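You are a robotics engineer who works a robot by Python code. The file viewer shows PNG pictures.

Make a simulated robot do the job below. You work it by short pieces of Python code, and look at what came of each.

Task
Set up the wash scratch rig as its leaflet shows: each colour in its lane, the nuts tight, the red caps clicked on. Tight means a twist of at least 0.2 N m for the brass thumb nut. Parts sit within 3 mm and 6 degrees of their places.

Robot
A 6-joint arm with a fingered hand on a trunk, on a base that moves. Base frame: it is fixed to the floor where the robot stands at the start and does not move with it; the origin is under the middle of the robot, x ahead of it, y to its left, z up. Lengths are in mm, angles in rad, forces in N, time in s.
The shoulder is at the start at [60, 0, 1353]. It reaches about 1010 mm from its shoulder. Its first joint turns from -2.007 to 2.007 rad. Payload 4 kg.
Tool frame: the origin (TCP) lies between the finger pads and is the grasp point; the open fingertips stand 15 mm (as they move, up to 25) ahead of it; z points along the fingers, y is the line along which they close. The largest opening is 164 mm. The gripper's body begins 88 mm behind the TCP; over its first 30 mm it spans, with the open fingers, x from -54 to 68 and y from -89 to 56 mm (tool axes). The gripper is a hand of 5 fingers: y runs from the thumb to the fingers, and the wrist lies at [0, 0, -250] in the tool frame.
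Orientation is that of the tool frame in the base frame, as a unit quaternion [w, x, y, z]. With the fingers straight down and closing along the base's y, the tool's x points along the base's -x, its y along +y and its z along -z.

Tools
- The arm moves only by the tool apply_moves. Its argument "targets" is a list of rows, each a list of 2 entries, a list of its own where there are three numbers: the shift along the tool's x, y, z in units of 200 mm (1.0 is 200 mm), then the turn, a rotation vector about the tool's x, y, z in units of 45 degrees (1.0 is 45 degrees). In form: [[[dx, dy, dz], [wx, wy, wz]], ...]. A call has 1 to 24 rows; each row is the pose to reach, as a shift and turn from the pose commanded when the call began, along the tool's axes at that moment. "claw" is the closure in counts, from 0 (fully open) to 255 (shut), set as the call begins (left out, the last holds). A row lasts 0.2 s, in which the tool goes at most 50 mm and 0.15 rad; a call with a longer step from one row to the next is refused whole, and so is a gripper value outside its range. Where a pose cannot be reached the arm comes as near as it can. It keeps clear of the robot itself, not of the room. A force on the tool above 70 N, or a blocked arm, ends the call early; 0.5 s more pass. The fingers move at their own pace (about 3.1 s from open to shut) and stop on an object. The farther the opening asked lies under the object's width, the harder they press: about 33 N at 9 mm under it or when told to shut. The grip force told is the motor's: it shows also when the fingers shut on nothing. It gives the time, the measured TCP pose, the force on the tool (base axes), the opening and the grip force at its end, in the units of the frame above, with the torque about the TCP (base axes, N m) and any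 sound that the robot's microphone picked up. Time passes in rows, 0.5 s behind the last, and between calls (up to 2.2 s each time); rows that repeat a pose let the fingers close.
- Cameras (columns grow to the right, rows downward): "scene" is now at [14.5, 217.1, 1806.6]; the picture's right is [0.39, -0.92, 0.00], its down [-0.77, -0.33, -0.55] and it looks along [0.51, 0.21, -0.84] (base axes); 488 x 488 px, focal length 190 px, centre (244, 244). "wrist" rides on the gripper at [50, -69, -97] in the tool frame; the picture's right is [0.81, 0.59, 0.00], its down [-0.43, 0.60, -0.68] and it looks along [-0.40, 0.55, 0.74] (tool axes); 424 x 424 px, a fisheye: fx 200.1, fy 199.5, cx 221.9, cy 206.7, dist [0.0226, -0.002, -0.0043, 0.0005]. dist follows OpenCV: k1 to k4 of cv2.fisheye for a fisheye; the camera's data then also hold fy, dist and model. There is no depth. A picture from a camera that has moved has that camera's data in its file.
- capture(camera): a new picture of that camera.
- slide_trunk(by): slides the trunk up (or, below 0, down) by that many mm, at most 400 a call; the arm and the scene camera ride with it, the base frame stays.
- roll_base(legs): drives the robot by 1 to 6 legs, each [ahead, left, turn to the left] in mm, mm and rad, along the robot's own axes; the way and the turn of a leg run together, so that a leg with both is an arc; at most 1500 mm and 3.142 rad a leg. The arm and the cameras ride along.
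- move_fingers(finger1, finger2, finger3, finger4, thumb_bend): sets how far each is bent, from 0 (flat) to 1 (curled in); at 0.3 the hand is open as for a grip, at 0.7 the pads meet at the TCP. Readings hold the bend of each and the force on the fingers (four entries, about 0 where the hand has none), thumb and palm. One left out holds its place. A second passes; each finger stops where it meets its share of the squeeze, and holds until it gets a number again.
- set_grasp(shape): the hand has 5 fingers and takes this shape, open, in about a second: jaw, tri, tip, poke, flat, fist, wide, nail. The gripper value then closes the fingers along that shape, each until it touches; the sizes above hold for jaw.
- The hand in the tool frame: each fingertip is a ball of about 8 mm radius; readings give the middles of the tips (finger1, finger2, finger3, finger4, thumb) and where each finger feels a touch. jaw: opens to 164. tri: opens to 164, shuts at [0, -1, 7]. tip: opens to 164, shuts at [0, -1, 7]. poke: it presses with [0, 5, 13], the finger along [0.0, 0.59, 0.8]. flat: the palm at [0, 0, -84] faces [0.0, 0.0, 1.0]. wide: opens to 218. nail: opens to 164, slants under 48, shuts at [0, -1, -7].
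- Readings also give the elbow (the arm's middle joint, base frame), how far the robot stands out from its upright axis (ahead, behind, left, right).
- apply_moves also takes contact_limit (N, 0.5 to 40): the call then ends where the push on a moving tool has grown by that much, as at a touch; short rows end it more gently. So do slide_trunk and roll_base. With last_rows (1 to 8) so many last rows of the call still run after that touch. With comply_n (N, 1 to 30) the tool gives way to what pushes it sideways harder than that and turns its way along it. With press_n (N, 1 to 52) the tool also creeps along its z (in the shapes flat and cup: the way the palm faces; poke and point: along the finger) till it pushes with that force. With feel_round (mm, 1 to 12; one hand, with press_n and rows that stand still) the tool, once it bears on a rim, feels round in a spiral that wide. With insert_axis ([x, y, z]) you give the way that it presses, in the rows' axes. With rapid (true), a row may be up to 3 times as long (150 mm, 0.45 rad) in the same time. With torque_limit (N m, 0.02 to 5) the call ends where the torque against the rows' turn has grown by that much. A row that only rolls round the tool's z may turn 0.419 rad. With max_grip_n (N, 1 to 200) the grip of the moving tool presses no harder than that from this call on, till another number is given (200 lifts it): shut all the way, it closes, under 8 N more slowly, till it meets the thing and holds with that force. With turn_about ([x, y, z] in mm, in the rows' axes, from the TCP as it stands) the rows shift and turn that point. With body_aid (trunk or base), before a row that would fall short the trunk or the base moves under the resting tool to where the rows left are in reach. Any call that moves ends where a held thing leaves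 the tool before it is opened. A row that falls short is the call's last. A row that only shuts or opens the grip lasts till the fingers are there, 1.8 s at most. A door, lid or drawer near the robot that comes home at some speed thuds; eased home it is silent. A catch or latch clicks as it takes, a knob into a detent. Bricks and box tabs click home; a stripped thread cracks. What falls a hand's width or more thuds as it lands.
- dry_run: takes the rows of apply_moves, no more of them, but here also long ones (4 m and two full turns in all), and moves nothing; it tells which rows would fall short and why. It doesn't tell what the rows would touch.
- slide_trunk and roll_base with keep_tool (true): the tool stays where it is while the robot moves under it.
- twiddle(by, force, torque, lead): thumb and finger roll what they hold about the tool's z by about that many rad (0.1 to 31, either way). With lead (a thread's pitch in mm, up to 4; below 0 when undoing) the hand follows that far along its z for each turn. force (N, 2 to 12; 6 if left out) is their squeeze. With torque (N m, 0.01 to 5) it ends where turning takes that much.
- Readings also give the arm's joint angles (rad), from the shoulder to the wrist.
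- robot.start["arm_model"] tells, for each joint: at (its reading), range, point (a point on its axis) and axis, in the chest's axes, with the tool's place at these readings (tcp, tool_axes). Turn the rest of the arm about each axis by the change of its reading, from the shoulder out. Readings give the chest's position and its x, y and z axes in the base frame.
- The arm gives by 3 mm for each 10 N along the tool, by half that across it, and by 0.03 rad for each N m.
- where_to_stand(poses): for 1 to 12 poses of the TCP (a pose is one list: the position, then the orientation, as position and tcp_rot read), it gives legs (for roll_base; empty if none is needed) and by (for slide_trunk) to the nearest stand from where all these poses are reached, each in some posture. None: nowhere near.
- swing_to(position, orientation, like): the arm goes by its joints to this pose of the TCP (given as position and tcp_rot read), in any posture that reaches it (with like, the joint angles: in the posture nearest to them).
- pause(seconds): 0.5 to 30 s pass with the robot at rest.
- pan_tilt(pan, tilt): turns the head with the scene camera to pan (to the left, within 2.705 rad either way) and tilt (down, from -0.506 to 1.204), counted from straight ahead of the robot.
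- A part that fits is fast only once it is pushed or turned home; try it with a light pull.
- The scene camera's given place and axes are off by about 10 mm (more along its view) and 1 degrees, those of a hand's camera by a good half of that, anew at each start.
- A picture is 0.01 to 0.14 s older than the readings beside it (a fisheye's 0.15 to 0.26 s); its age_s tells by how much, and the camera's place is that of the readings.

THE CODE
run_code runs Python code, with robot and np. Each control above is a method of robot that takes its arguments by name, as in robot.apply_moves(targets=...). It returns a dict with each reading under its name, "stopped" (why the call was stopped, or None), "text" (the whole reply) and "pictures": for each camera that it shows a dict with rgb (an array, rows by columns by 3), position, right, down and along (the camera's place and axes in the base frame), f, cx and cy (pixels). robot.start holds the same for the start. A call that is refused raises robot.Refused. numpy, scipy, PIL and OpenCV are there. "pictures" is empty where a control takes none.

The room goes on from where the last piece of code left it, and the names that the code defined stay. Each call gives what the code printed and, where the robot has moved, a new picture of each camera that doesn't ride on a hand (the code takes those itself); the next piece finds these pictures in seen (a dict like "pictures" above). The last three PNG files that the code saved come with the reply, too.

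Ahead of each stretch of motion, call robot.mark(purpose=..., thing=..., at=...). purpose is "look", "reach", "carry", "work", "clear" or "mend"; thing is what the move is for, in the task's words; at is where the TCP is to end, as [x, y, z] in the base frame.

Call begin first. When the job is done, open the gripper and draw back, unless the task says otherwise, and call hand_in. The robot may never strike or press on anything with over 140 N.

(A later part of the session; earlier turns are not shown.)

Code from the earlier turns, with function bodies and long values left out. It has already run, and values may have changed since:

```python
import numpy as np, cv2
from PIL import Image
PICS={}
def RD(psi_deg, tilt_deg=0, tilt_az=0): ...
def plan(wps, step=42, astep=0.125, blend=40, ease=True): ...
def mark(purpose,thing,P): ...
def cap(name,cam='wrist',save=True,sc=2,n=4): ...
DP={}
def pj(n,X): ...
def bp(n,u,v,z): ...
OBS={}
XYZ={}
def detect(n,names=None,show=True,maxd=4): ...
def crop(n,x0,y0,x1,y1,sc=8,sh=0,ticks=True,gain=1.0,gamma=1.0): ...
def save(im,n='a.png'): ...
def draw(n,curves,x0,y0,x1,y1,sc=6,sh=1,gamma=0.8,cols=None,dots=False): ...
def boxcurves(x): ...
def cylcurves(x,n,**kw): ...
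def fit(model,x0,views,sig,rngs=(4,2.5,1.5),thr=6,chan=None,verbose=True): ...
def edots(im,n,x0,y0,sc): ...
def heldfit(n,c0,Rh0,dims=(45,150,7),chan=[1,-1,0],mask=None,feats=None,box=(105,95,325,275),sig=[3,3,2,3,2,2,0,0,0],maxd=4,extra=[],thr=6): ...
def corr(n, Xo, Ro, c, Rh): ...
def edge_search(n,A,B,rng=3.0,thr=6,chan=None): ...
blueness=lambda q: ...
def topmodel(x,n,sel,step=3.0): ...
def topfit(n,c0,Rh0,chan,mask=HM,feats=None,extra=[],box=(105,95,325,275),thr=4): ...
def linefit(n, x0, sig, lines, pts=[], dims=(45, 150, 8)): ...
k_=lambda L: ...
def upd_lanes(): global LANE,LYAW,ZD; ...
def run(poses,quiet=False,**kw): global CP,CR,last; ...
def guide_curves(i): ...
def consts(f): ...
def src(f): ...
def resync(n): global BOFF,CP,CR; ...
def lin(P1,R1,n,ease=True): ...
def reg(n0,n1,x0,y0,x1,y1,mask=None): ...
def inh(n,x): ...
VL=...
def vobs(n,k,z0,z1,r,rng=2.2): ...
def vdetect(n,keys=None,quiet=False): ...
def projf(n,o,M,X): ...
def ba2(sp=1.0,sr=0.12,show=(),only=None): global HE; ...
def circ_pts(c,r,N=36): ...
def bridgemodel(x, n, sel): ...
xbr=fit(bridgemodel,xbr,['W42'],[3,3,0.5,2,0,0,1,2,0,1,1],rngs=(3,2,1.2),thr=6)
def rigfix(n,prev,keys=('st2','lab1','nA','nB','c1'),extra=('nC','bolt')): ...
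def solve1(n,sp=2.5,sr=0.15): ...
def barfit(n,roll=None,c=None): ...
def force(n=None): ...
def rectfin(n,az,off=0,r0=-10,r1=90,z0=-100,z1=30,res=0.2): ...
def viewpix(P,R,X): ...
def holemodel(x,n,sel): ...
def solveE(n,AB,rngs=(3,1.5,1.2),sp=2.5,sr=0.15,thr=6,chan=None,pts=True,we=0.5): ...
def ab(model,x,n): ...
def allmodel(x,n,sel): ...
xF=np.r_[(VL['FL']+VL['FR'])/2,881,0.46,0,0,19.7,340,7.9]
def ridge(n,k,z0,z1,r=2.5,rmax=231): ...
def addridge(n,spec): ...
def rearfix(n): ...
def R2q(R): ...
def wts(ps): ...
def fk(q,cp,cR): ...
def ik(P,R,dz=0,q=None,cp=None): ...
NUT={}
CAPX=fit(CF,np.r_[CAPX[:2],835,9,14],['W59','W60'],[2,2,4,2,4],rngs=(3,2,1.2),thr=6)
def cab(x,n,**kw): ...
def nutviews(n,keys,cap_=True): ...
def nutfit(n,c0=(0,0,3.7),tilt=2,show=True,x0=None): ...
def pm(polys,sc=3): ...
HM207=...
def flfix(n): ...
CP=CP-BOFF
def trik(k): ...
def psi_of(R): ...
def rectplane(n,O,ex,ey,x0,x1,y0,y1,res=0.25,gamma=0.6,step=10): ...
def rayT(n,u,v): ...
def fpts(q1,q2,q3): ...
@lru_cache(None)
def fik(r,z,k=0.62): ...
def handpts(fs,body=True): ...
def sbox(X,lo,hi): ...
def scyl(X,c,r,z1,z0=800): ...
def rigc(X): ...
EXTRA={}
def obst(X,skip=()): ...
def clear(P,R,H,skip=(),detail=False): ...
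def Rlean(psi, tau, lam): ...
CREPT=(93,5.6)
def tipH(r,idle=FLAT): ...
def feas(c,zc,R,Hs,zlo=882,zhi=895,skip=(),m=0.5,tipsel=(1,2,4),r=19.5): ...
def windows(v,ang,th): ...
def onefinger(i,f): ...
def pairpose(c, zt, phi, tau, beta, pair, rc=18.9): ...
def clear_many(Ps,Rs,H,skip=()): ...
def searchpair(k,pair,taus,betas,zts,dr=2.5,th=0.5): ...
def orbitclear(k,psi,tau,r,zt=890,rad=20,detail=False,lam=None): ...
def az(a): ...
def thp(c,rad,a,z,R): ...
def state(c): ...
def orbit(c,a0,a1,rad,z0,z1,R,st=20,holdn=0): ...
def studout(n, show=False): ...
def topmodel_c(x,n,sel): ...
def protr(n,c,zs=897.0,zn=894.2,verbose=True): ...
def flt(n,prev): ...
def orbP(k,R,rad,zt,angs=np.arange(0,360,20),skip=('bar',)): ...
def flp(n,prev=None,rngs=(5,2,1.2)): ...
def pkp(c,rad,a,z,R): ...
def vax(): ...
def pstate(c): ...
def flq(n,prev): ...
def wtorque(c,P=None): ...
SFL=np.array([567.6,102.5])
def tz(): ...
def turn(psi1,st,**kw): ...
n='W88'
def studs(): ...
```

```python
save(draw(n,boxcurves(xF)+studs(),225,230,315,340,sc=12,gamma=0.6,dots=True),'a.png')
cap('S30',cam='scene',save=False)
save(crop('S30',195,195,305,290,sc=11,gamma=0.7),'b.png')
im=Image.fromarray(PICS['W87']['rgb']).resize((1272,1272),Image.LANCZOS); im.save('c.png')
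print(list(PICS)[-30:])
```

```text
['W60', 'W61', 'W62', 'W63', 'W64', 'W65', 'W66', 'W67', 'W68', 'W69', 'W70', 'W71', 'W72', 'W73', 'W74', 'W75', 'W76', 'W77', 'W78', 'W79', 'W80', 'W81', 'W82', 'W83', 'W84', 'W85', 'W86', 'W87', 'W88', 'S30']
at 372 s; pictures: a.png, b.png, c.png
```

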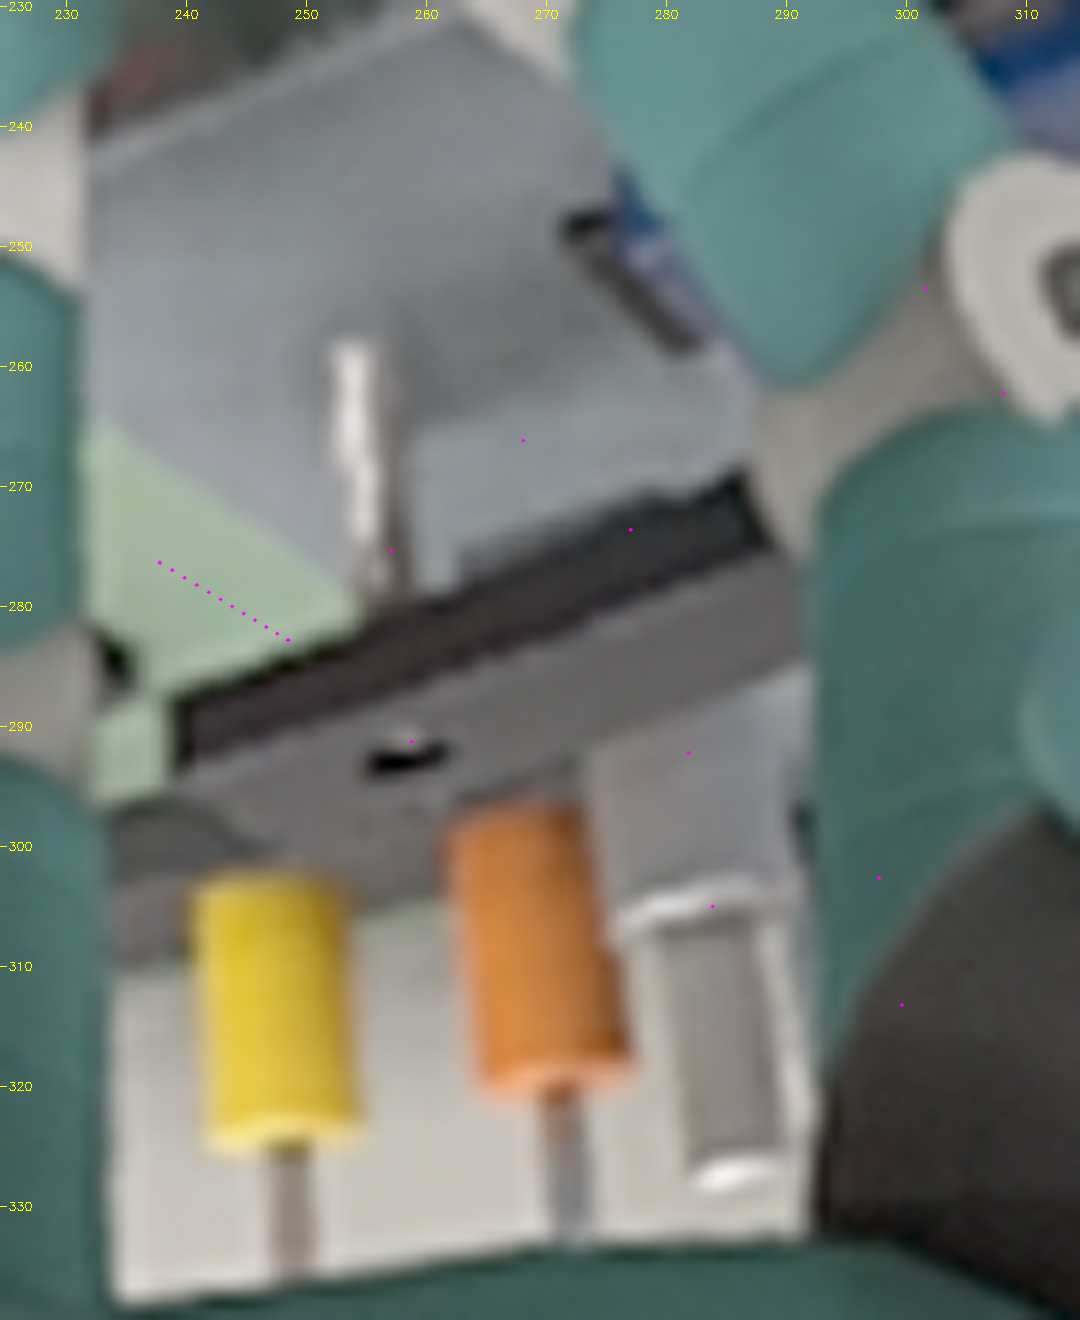

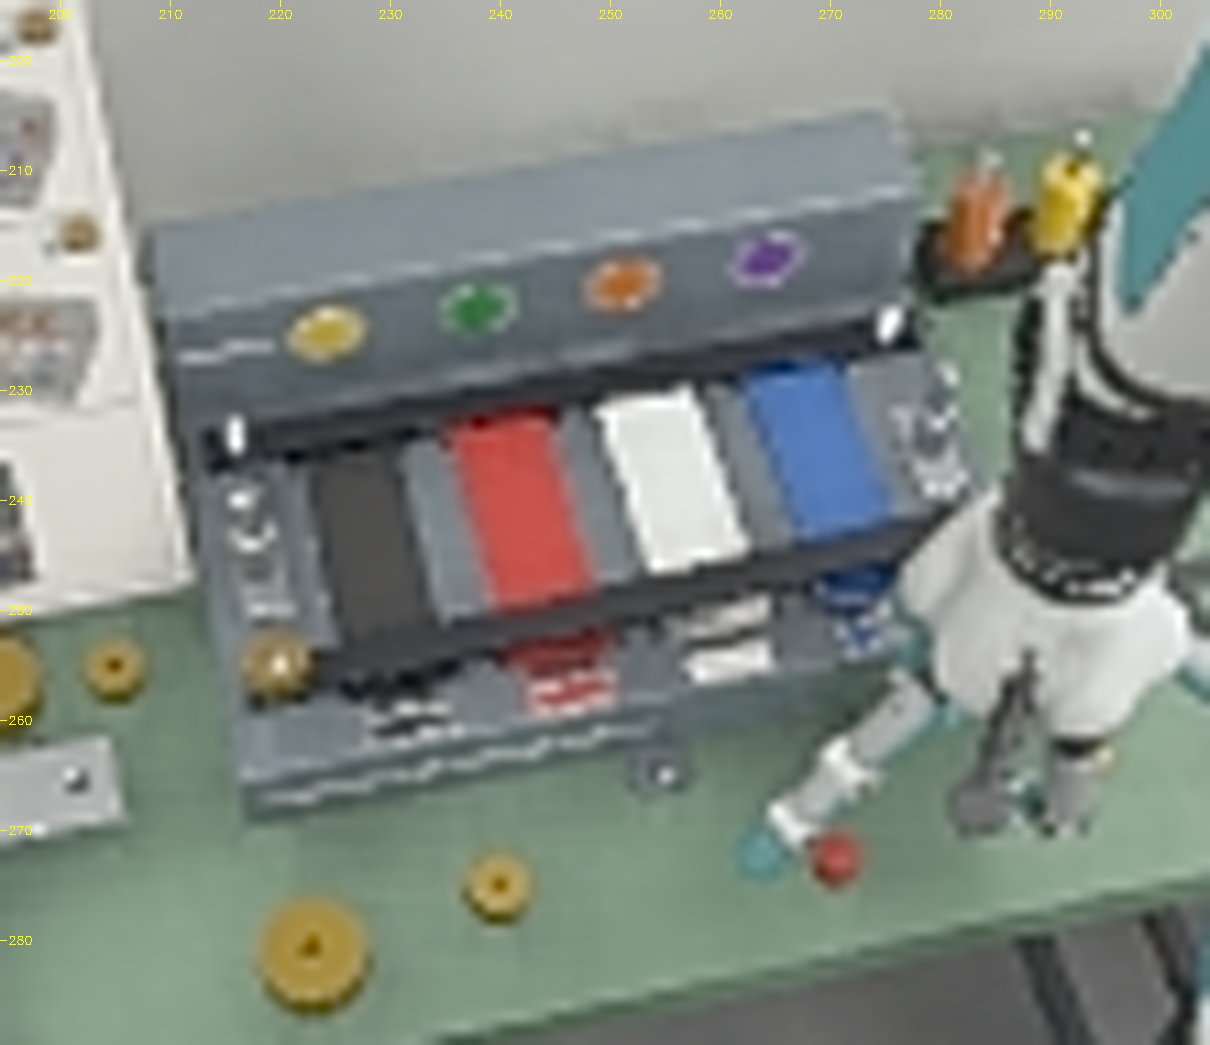

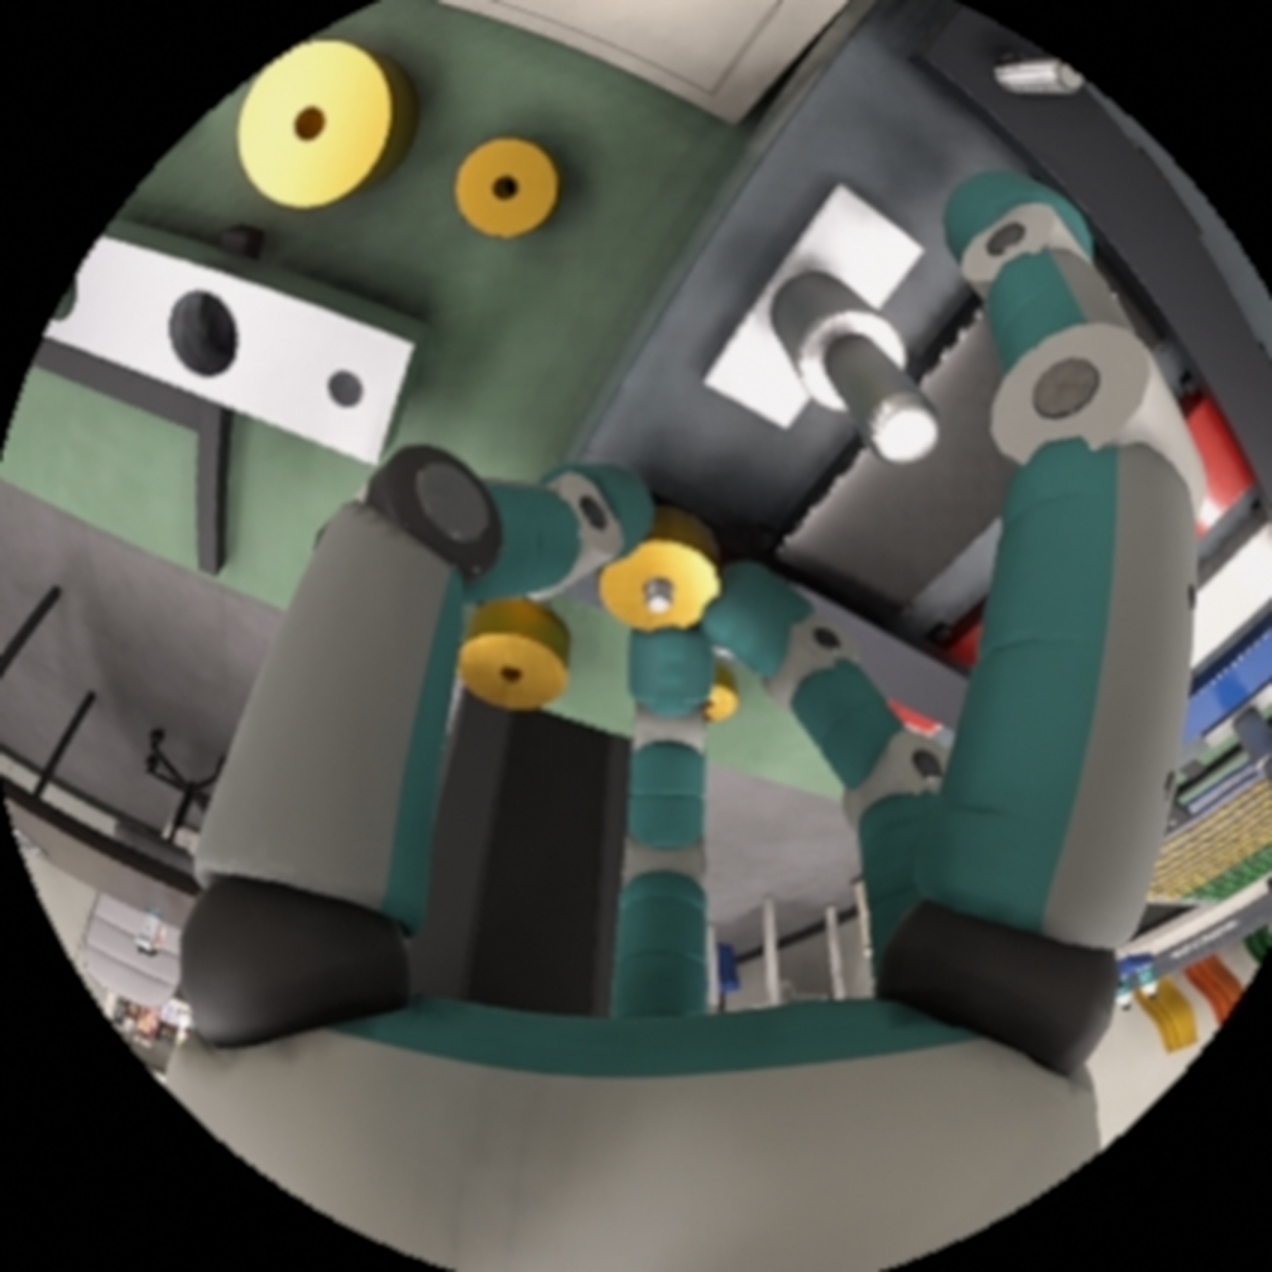

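```python
ims=[]
for k in ['W%d'%i for i in range(72,88)]:
    im=Image.fromarray(PICS[k]['rgb']).convert('RGB'); a=np.array(im)
    cv2.putText(a,k+' t%.0f'%PICS[k]['read']['time'],(5,20),0,0.6,(255,255,0),2)
    ims.append(a); print(k,PICS[k]['read']['time'],PICS[k]['tcp'],round(psi_of(PICS[k]['R'])))
M=np.vstack([np.hstack(ims[i*4:i*4+4]) for i in range(4)]); Image.fromarray(M).save('a.png')
```

```text
W72 306.2 [579.19  57.2  925.9 ] -75
W73 308.1 [586.07  38.59 925.1 ] -75
W74 310.7 [595.18   2.97 926.5 ] -76
W75 313.4 [586.39  36.78 924.2 ] -75
W76 317.5 [586.88  37.41 925.9 ] -75
W77 321.6 [585.92  36.58 925.1 ] -75
W78 324.0 [584.88  33.83 925.  ] -75
W79 327.1 [581.36  43.01 949.9 ] -75
W80 329.8 [558.39 106.84 913.8 ] -31
W81 336.4 [568.34 116.17 907.8 ] -31
W82 338.1 [574.08 111.14 910.2 ] -31
W83 340.2 [578.1  103.99 911.1 ] -31
W84 344.8 [569.1  112.93 911.  ] -31
W85 349.4 [558.12  97.35 906.1 ] -32
W86 355.6 [567.82 101.95 908.1 ] -58
W87 364.8 [568.28 102.72 894.6 ] -115
at 372 s; pictures: a.png
```

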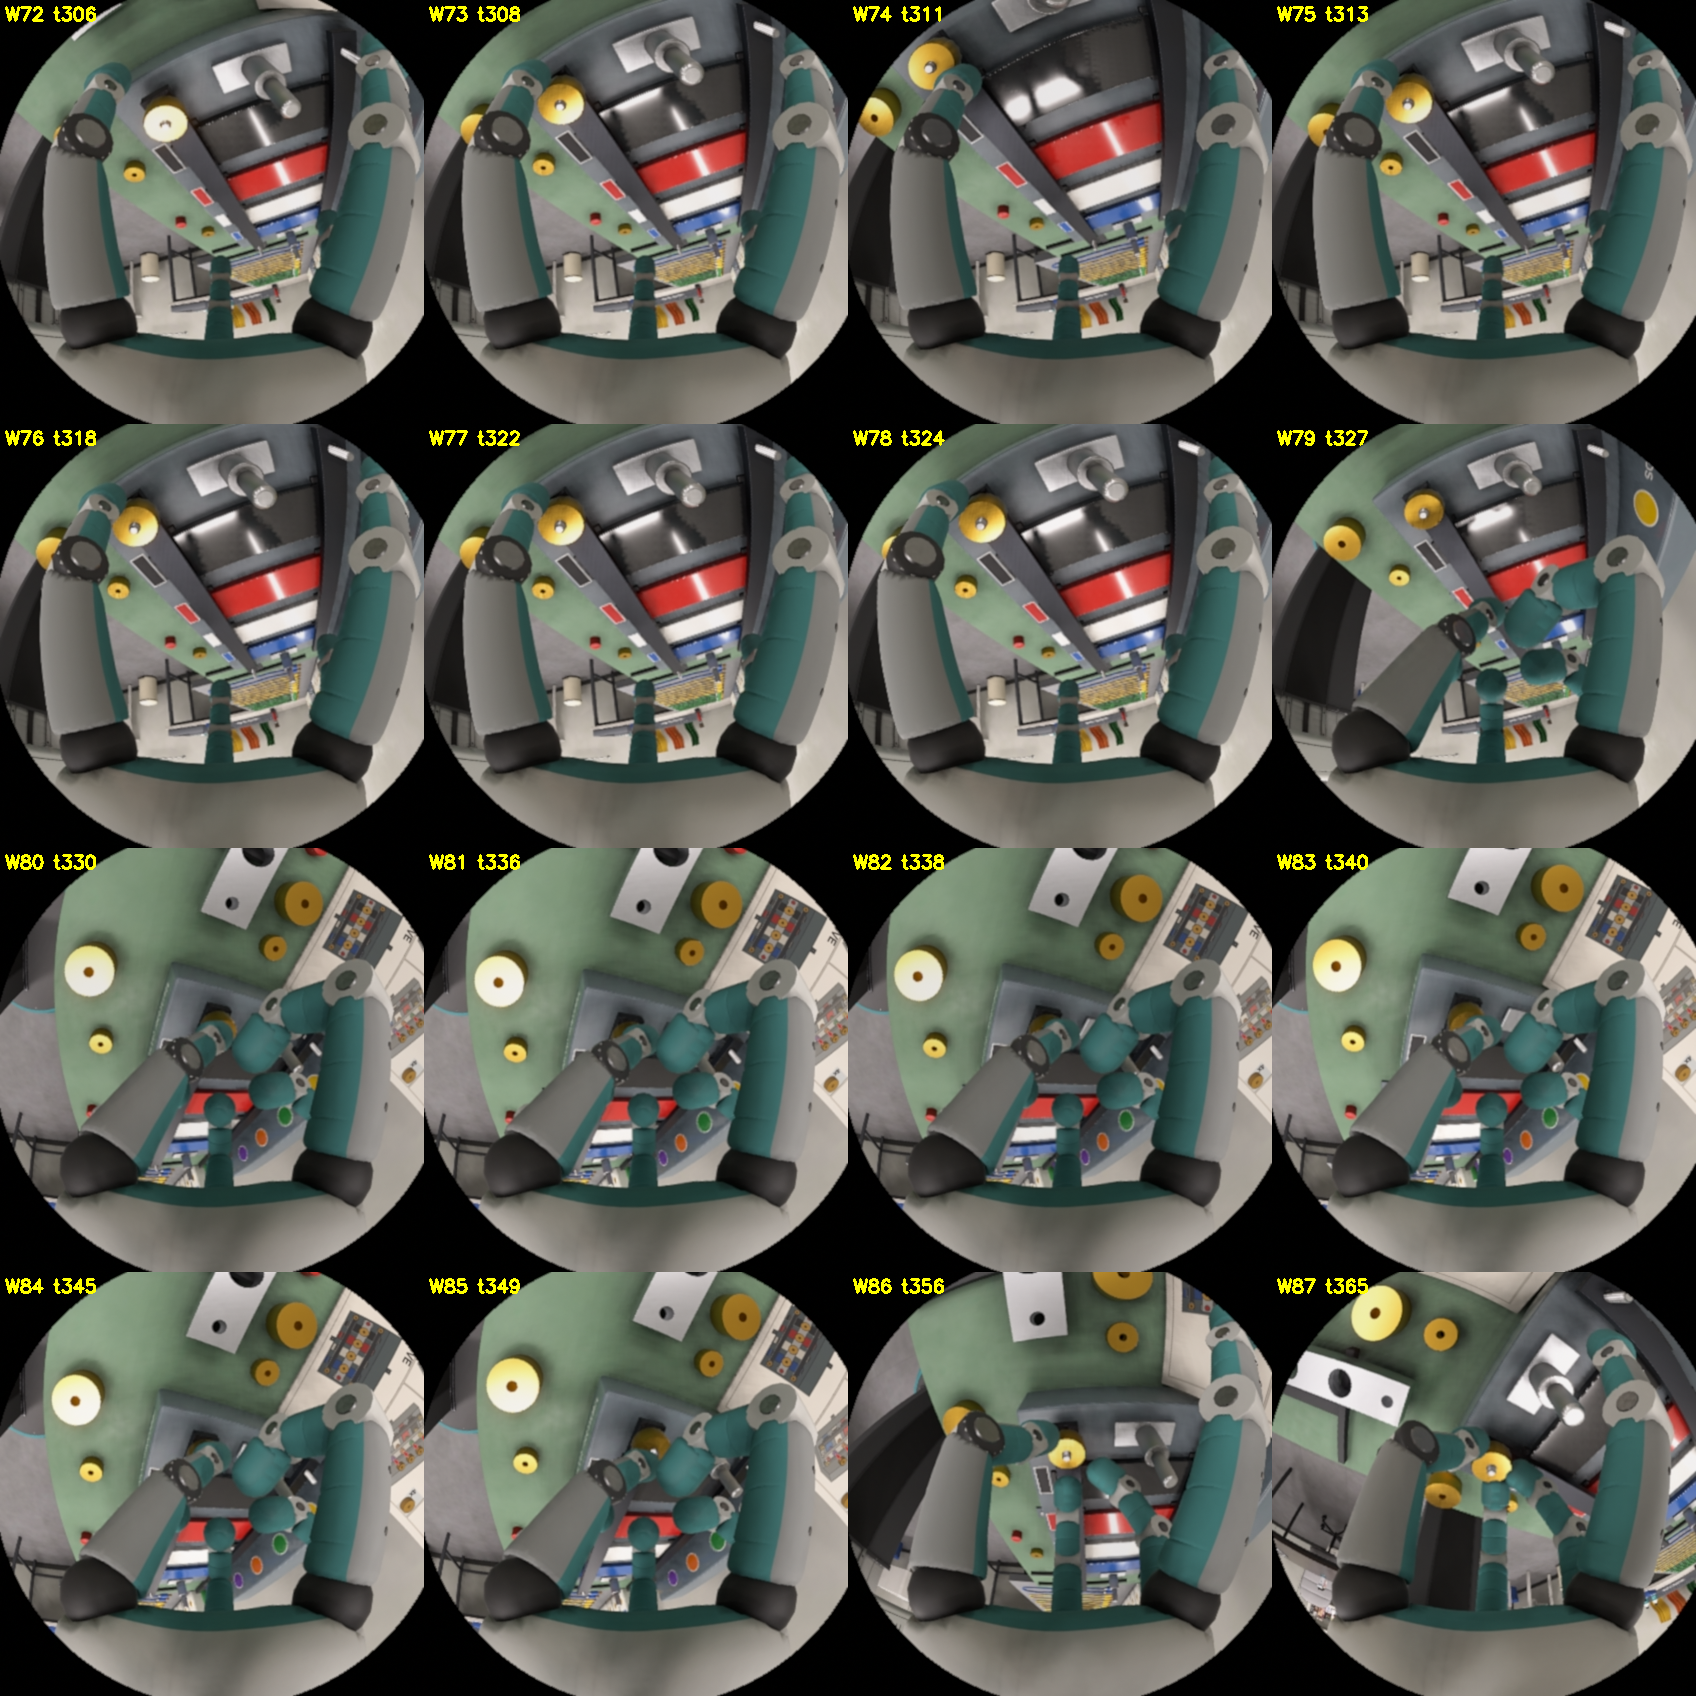

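```python
ims=[];im2=[]
ks=['W70','W71','W72','W73','W74','W75','W76','W77','W78','W79','W83','W84','W85','W86']
for k in ks:
    if k not in DP: DP[k]=np.zeros(6)
    q=pj(k,np.array([[*VL['FR'],888]]))[0]; x0,y0=int(q[0])-20,int(q[1])-20
    a=draw(k,[np.array([[*VL['FR'],881],[*VL['FR'],897]])],x0,y0,x0+40,y0+40,sc=8,gamma=0.6,dots=True).copy()
    cv2.putText(a,k,(25,40),0,0.7,(255,255,0),2); ims.append(a)
ims+= [np.zeros_like(ims[0])]*(15-len(ims))
save(np.vstack([np.hstack(ims[i*5:i*5+5]) for i in range(3)]),'a.png')
for k in ['W72','W76','W78','W86']:
    q=pj(k,np.array([NUT['nA'][:3]]))[0]; x0,y0=int(q[0])-20,int(q[1])-20
    a=draw(k,[np.array([NUT['nA'][:3],[484,-217,831]])],x0,y0,x0+40,y0+40,sc=8,gamma=0.6,dots=True).copy(); im2.append(a)
save(np.hstack(im2),'b.png')
```

```text
at 372 s; pictures: a.png, b.png
```

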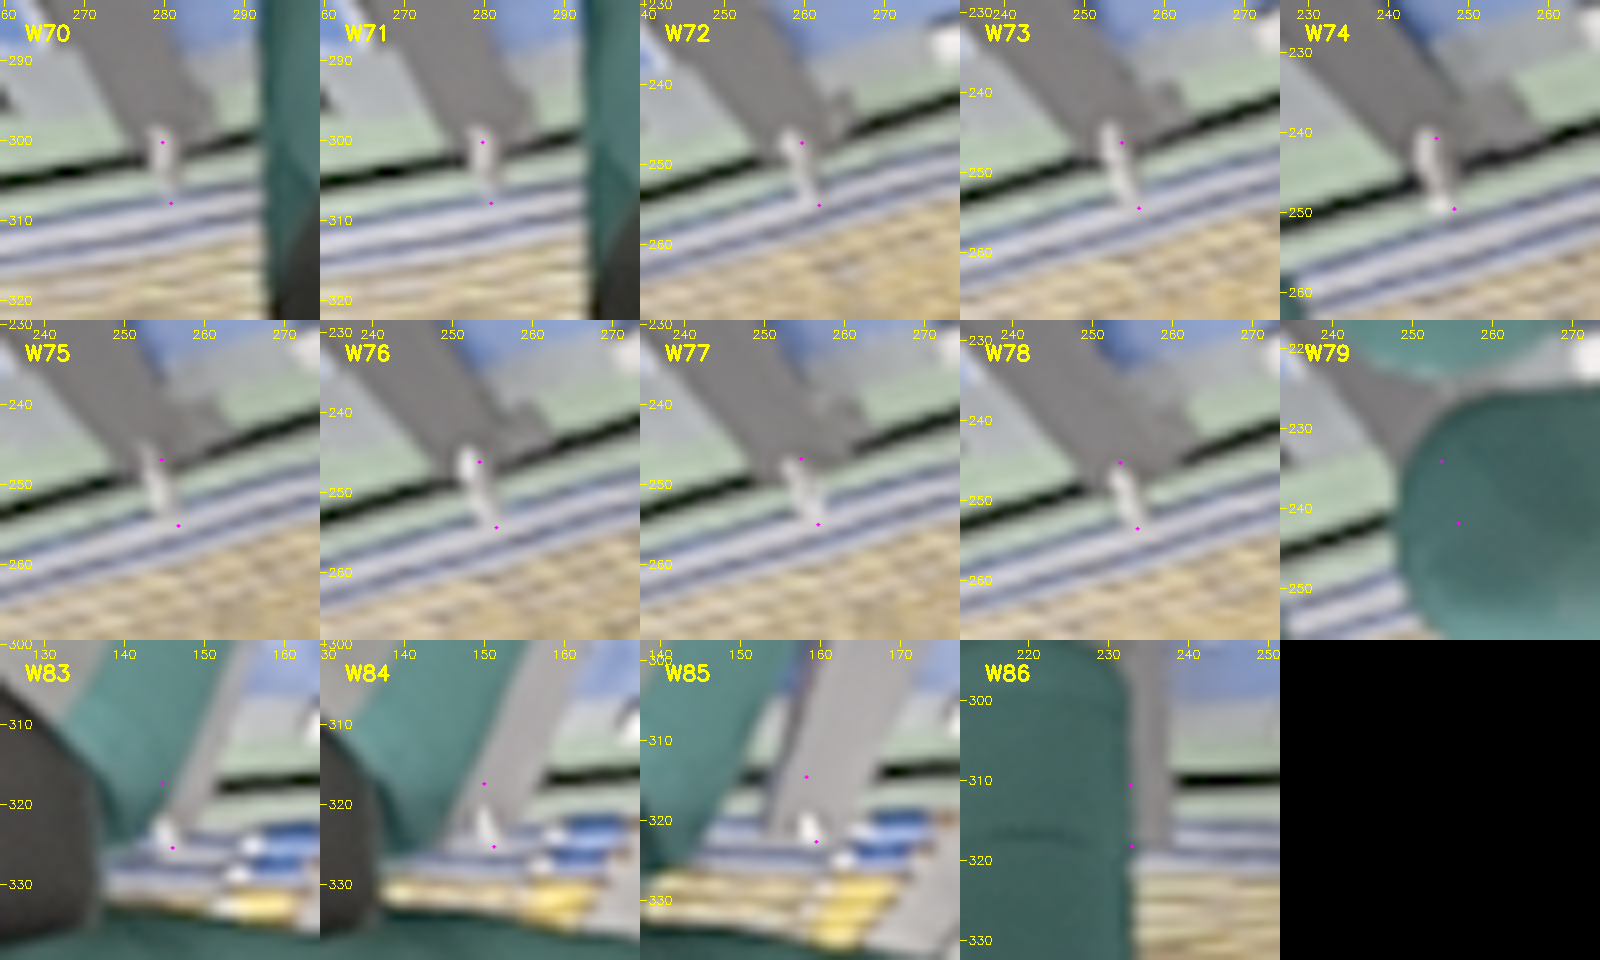

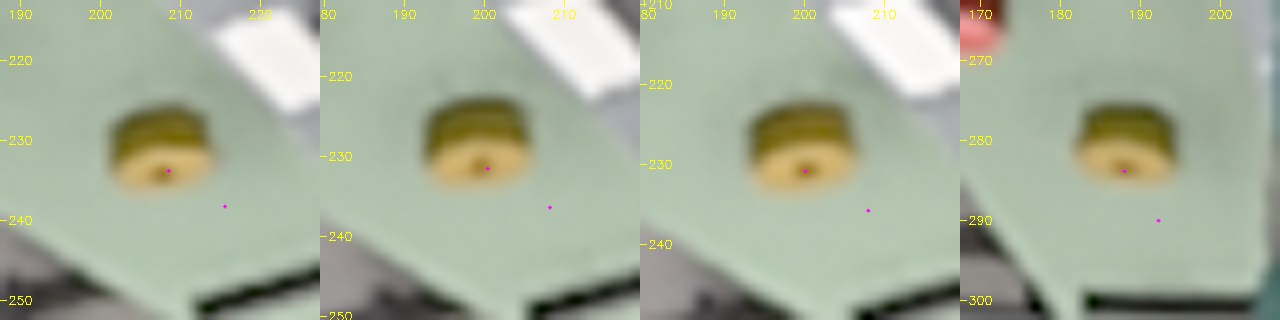

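```python
save(crop('W74',70,0,330,200,sc=5,gamma=0.5),'a.png')
save(crop('W87',215,50,424,250,sc=6,gamma=0.5),'b.png')
save(crop('W73',100,0,370,200,sc=5,gamma=0.5),'c.png')
```

```text
at 372 s; pictures: a.png, b.png, c.png
```

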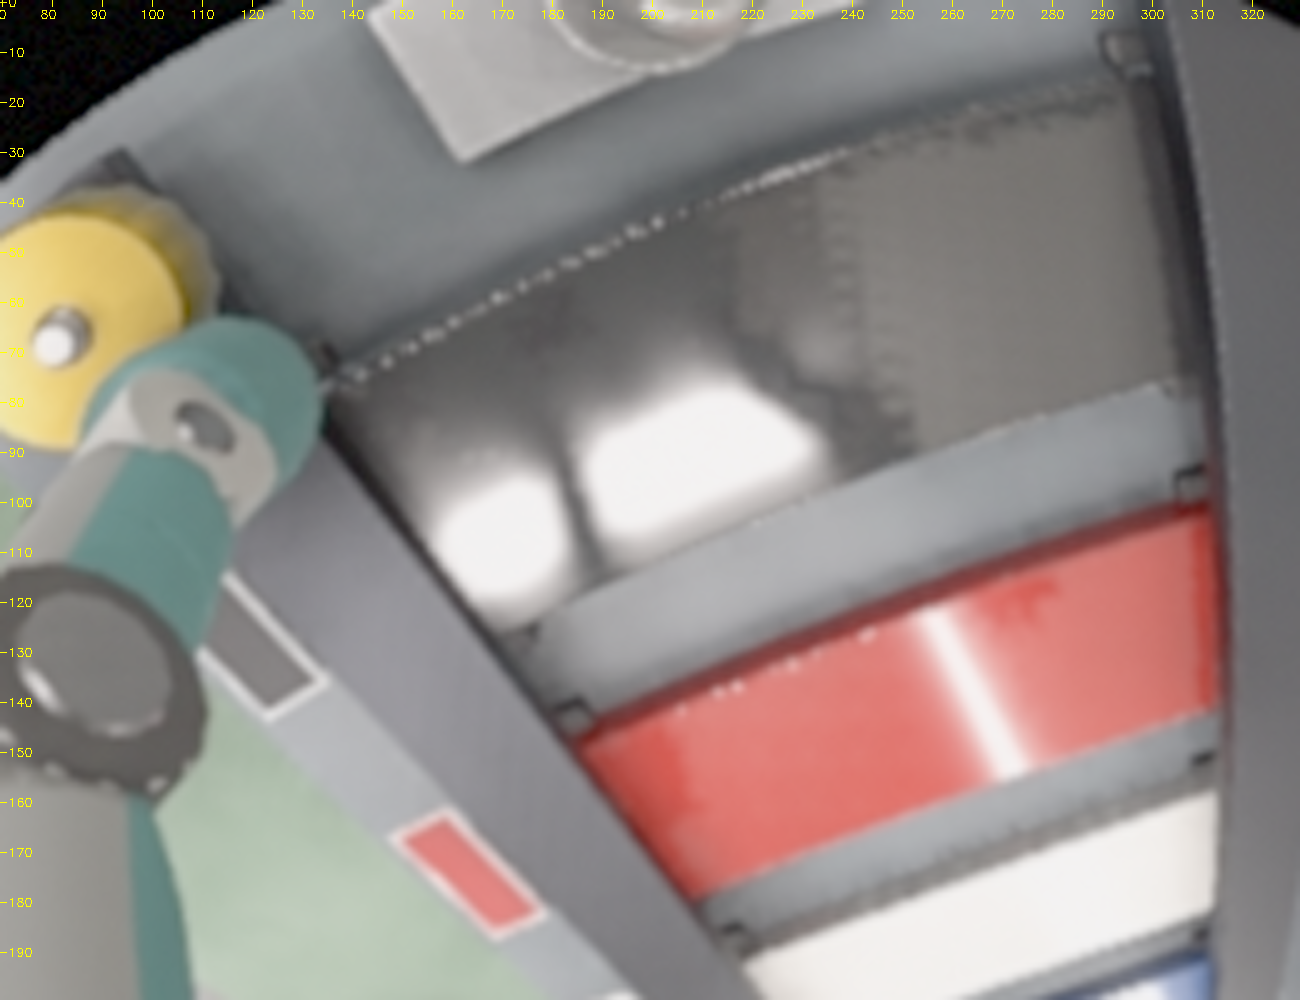

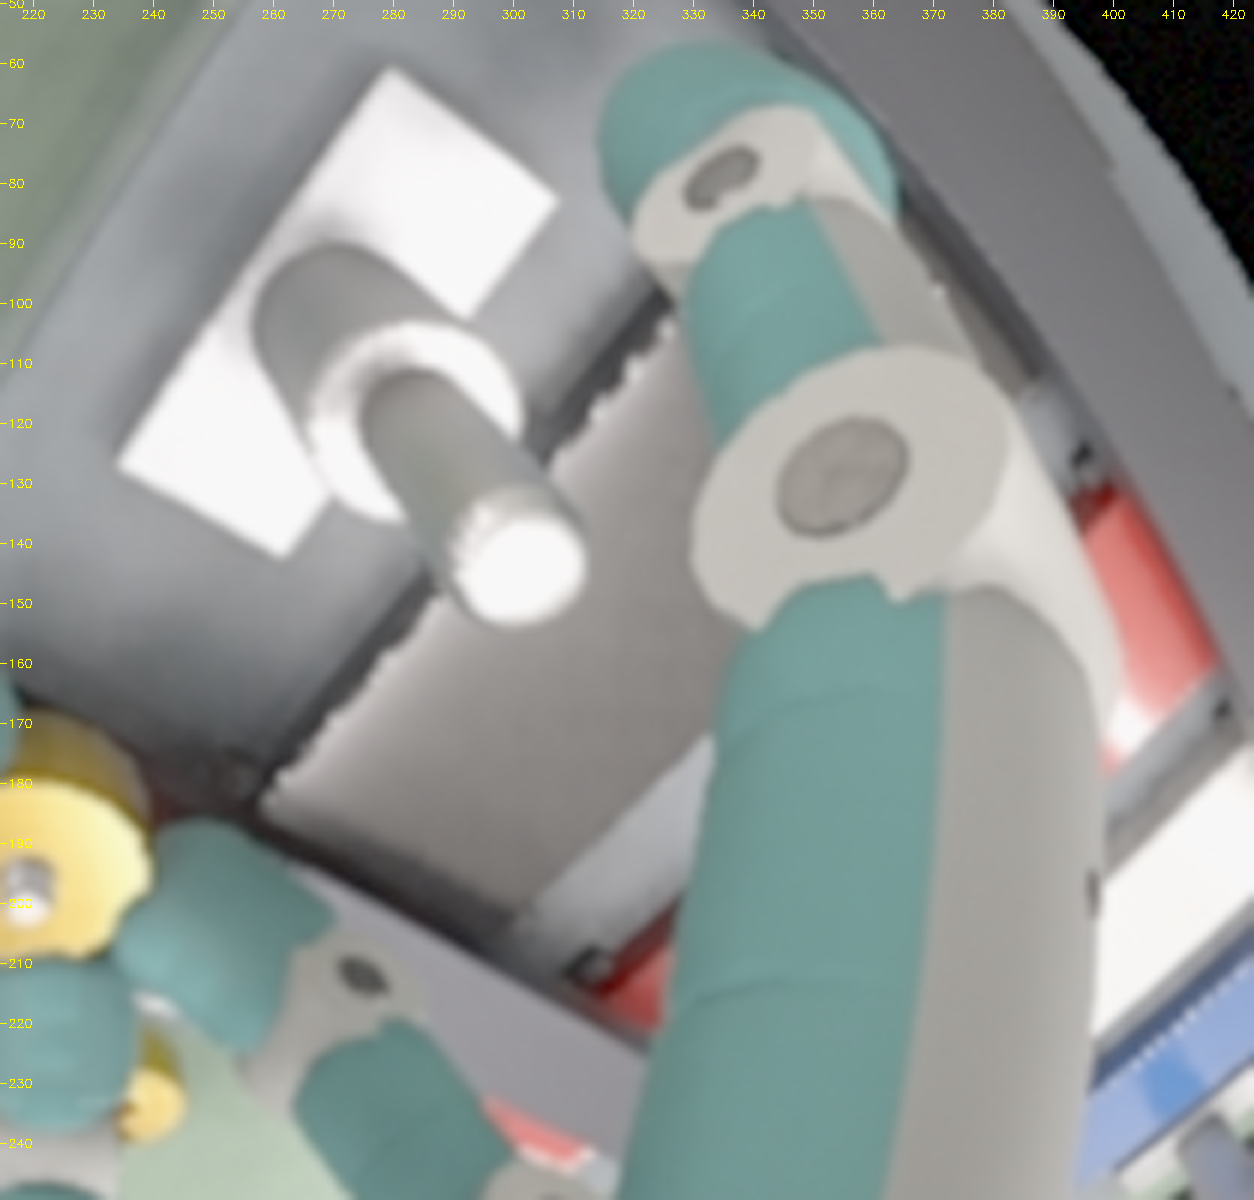

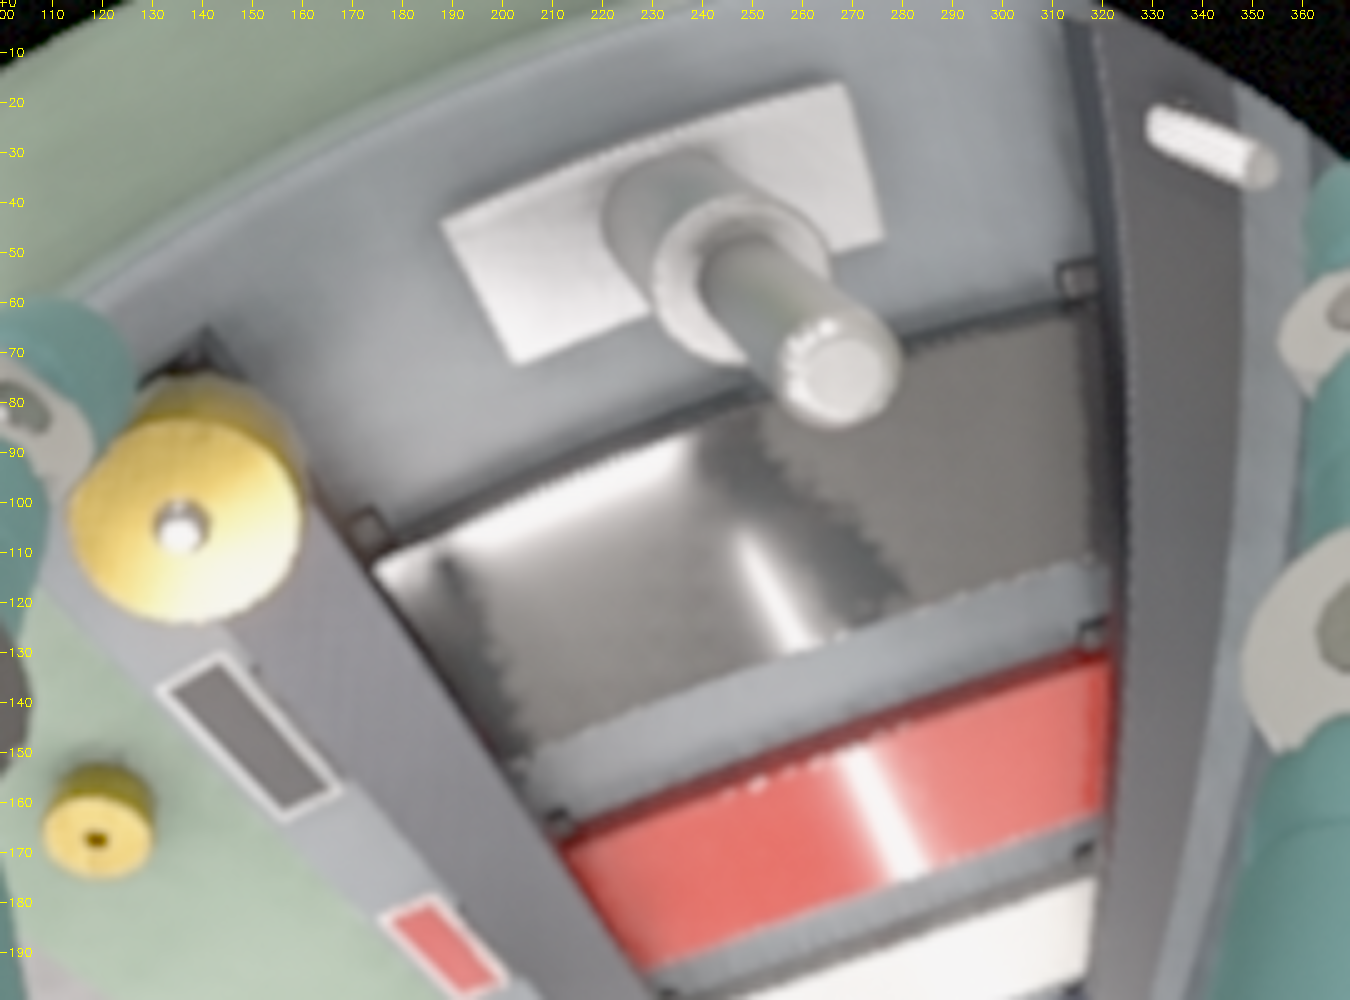

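```python
n='W88'
OBS['nA'].pop(n,None)
solveE(n,[cab(CAPX,n,top='full',bot=True)],rngs=(3,2,1.2)) 
def raisedbar(X,h=17.5):
    Y=X.copy(); Y[...,2]=X[...,2]-np.clip((75.5-X[...,1])/283*h,-1,30)
    return sbox(rigc(Y),[-72,-170,873],[-52,170,880.5])
EXTRA['rbar']=raisedbar
for psi in list(range(48,168,6))+list(range(-150,-45,6)):
    P=np.r_[SFL,895.6]
    print(psi,[clear(P,RD(psi),H,skip=('nutFL','bar'),detail=4) for H in (tipH(23),tipH(18,CREPT))])
```

```text
W88 TCP [ 481.33 -185.48  867.72] rot [-0.25  0.13  0.22] off [0.26 0.22 2.82] sd [0.27 0.15 0.53] edges 128 0.18 {'c1': 0.8}
48 [{'post': (0.4, 'f3M'), 'rbar': (2.5, 'thD')}, {'post': (2.4, 'f3M'), 'rbar': (1.6, 'thD')}]
54 [{'rbar': (1.7, 'thD')}, {'rbar': (1.4, 'thD')}]
60 [{'rbar': (1.1, 'thD')}, {'rbar': (1.3, 'thD')}]
66 [{'rbar': (1.0, 'thD')}, {'rbar': (1.3, 'thD')}]
72 [{'rbar': (0.9, 'thD')}, {'rbar': (1.2, 'thD')}]
78 [{'rbar': (0.9, 'thD')}, {'rbar': (1.2, 'thD')}]
84 [{'rbar': (0.9, 'thD')}, {'rbar': (1.2, 'thD')}]
90 [{'rbar': (0.8, 'thD')}, {'rbar': (1.2, 'thD')}]
96 [{'rbar': (0.9, 'thD')}, {'rbar': (1.2, 'thD')}]
102 [{'rbar': (0.9, 'thD')}, {'rbar': (1.2, 'thD')}]
108 [{'studRL': (1.4, 'f4D'), 'rbar': (0.9, 'thD')}, {'rbar': (1.2, 'thD')}]
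114 [{'rbar': (1.0, 'thD')}, {'rbar': (1.3, 'thD')}]
120 [{'rbar': (1.2, 'thD')}, {'rbar': (1.3, 'thD')}]
126 [{'rbar': (1.9, 'thD')}, {'rbar': (1.4, 'thD')}]
132 [{'rbar': (2.8, 'thD')}, {'rbar': (1.7, 'thD')}]
138 [{'rbar': (3.8, 'thD')}, {'rbar': (2.1, 'f3D')}]
144 [{}, {'rbar': (1.9, 'f3D')}]
150 [{'rbar': (3.6, 'f3D')}, {'rbar': (1.8, 'f3D')}]
156 [{'rbar': (3.0, 'f3D')}, {'rbar': (-2.8, 'f1D')}]
162 [{'rbar': (2.8, 'f3D')}, {'rbar': (-2.9, 'f1D')}]
-150 [{'rbar': (1.0, 'f2D')}, {'rbar': (1.3, 'f2D')}]
-144 [{'rbar': (0.9, 'f2D')}, {'rbar': (1.2, 'f2D')}]
-138 [{'rbar': (0.9, 'f2D')}, {'rbar': (1.2, 'f2D')}]
-132 [{'rbar': (0.9, 'f2D')}, {'rbar': (1.2, 'f2D')}]
-126 [{'rbar': (0.8, 'f2D')}, {'rbar': (1.2, 'f2D')}]
-120 [{'rbar': (0.9, 'f2D')}, {'rbar': (1.2, 'f2D')}]
-114 [{'rbar': (0.9, 'f2D')}, {'rbar': (1.2, 'f2D')}]
-108 [{'studRL': (1.4, 'f1D'), 'rbar': (0.9, 'f2D')}, {'rbar': (1.2, 'f2D')}]
-102 [{'rbar': (1.0, 'f2D')}, {'rbar': (1.3, 'f2D')}]
-96 [{'rbar': (1.2, 'f2D')}, {'rbar': (1.3, 'f2D')}]
-90 [{'rbar': (1.7, 'f3D')}, {'rbar': (1.4, 'f3D')}]
-84 [{'rbar': (1.1, 'f3D')}, {'rbar': (1.3, 'f3D')}]
-78 [{'rbar': (1.0, 'f3D')}, {'rbar': (1.3, 'f3D')}]
-72 [{'rbar': (0.9, 'f3D')}, {'rbar': (1.2, 'f3D')}]
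-66 [{'rbar': (0.9, 'f3D')}, {'rbar': (1.2, 'f3D')}]
-60 [{'rbar': (0.9, 'f3D')}, {'rbar': (1.2, 'f3D')}]
-54 [{'rbar': (0.8, 'f3D')}, {'rbar': (1.2, 'f3D')}]
-48 [{'post': (0.5, 'f2M'), 'rbar': (0.9, 'f3D')}, {'post': (2.5, 'f2M'), 'rbar': (1.2, 'f3D')}]
at 372 s; pictures: none, as the robot has not moved
```

```python
resync('W88')
NUT['nA_old']=NUT['nA'].copy()
x0=np.r_[484,-217,830.8,12.87,12.16]
hx=fit(holemodel,np.r_[484,-217,830.8,2.9],['W88'],[2,2,0,0.2],rngs=(2,1.5,1.),thr=4)
NUT['nA']=np.r_[hx[:2],830.8,12.87,12.16]
XYZ['nA']=np.r_[hx[:2],XYZ['nA'][2]]
R1=RD(54); P1=np.r_[SFL,908]
wp=[(CP+[-4,0,45],None),(np.r_[520,0,945],RD(35)),(np.r_[SFL,940],R1),(P1,R1)]
ps=plan(wp,blend=25)
print(len(ps),[round(clear(P,R,tipH(23),skip=('nutFL','bar')),1) for P,R in ps])
mark('mend','brass thumb nut (front left), run too far',np.r_[SFL,895.6])
run(ps)
cap('W89',sc=3)
```

```text
resync [ 481.33 -185.48  867.72] BOFF [-0.56 -0.3   0.78]
x [ 484.  -217.   830.8    2.9] sd [2.  2.  0.  0.2] [('W88', 0, None)]
12 [np.float64(25.4), np.float64(43.4), np.float64(41.3), np.float64(40.3), np.float64(40.7), np.float64(42.2), np.float64(45.5), np.float64(45.8), np.float64(41.7), np.float64(20.1), np.float64(10.9), np.float64(8.0)]
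t 374.7  pos [567.29 104.59 906.6 ] err [-0.31  2.09 -1.4 ] rerr [-0.25  0.03  0.42] F [-0.22  0.02 -0.5 ] Tq [ 0.01 -0.03  0.  ] w 31.6 gf 0.1
at 375 s; pictures: scene, W89.png
```

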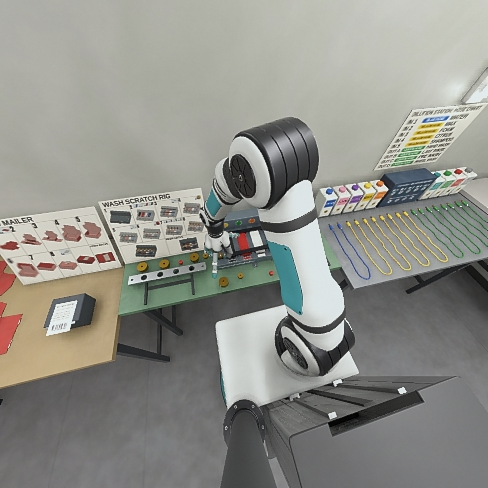

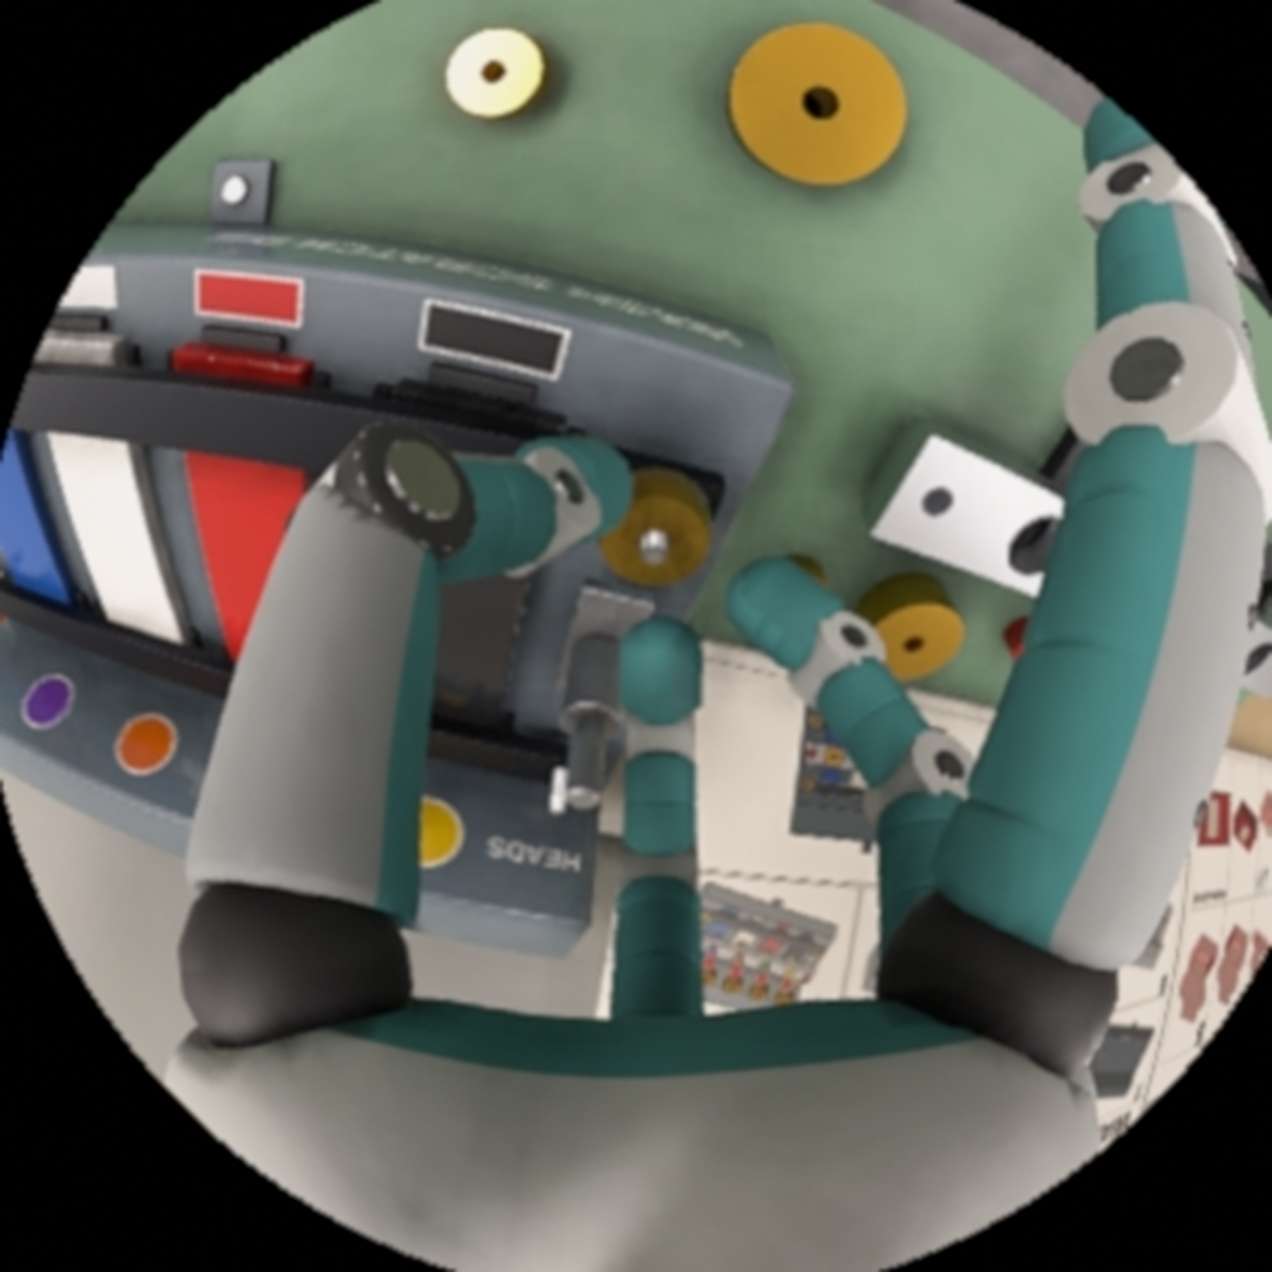

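```python
n='W89'; DP[n]=np.zeros(6); PICS[n]['mask']=HM207
print(detect(n,names=['st2','st3','lab1','lab0','w1','w4','nC','bolt'],maxd=4))
solveE(n,[ab(bridgemodel,xbr,n),cab(NUT['nC'],n,top='full',bot=True)],rngs=(4,2,1.2))
s,x=protr(n,SFL,zn=892)
save(draw(n,cylcurves(np.r_[SFL,892,12.8,12],n,top='full',bot=True)+studs()+cylcurves(NUT['nC'],n,top='full',bot=True),130,0,330,280,sc=4,gamma=0.7,dots=True),'a.png')
```

```text
['st2', 'lab1', 'w1', 'w4']
W89 TCP [568.26 104.32 909.6 ] rot [-0.29 -0.1   0.39] off [0.66 1.82 1.6 ] sd [0.14 0.11 0.14] edges 203 0.17 {'st2': 0.1, 'lab1': 0.8, 'w1': 0.5, 'w4': 0.2}
W89 stud [567.42 102.45 897.     2.41] nut top [567.42 102.45 892.44  12.53] protrusion 4.56
at 375 s; pictures: a.png
```

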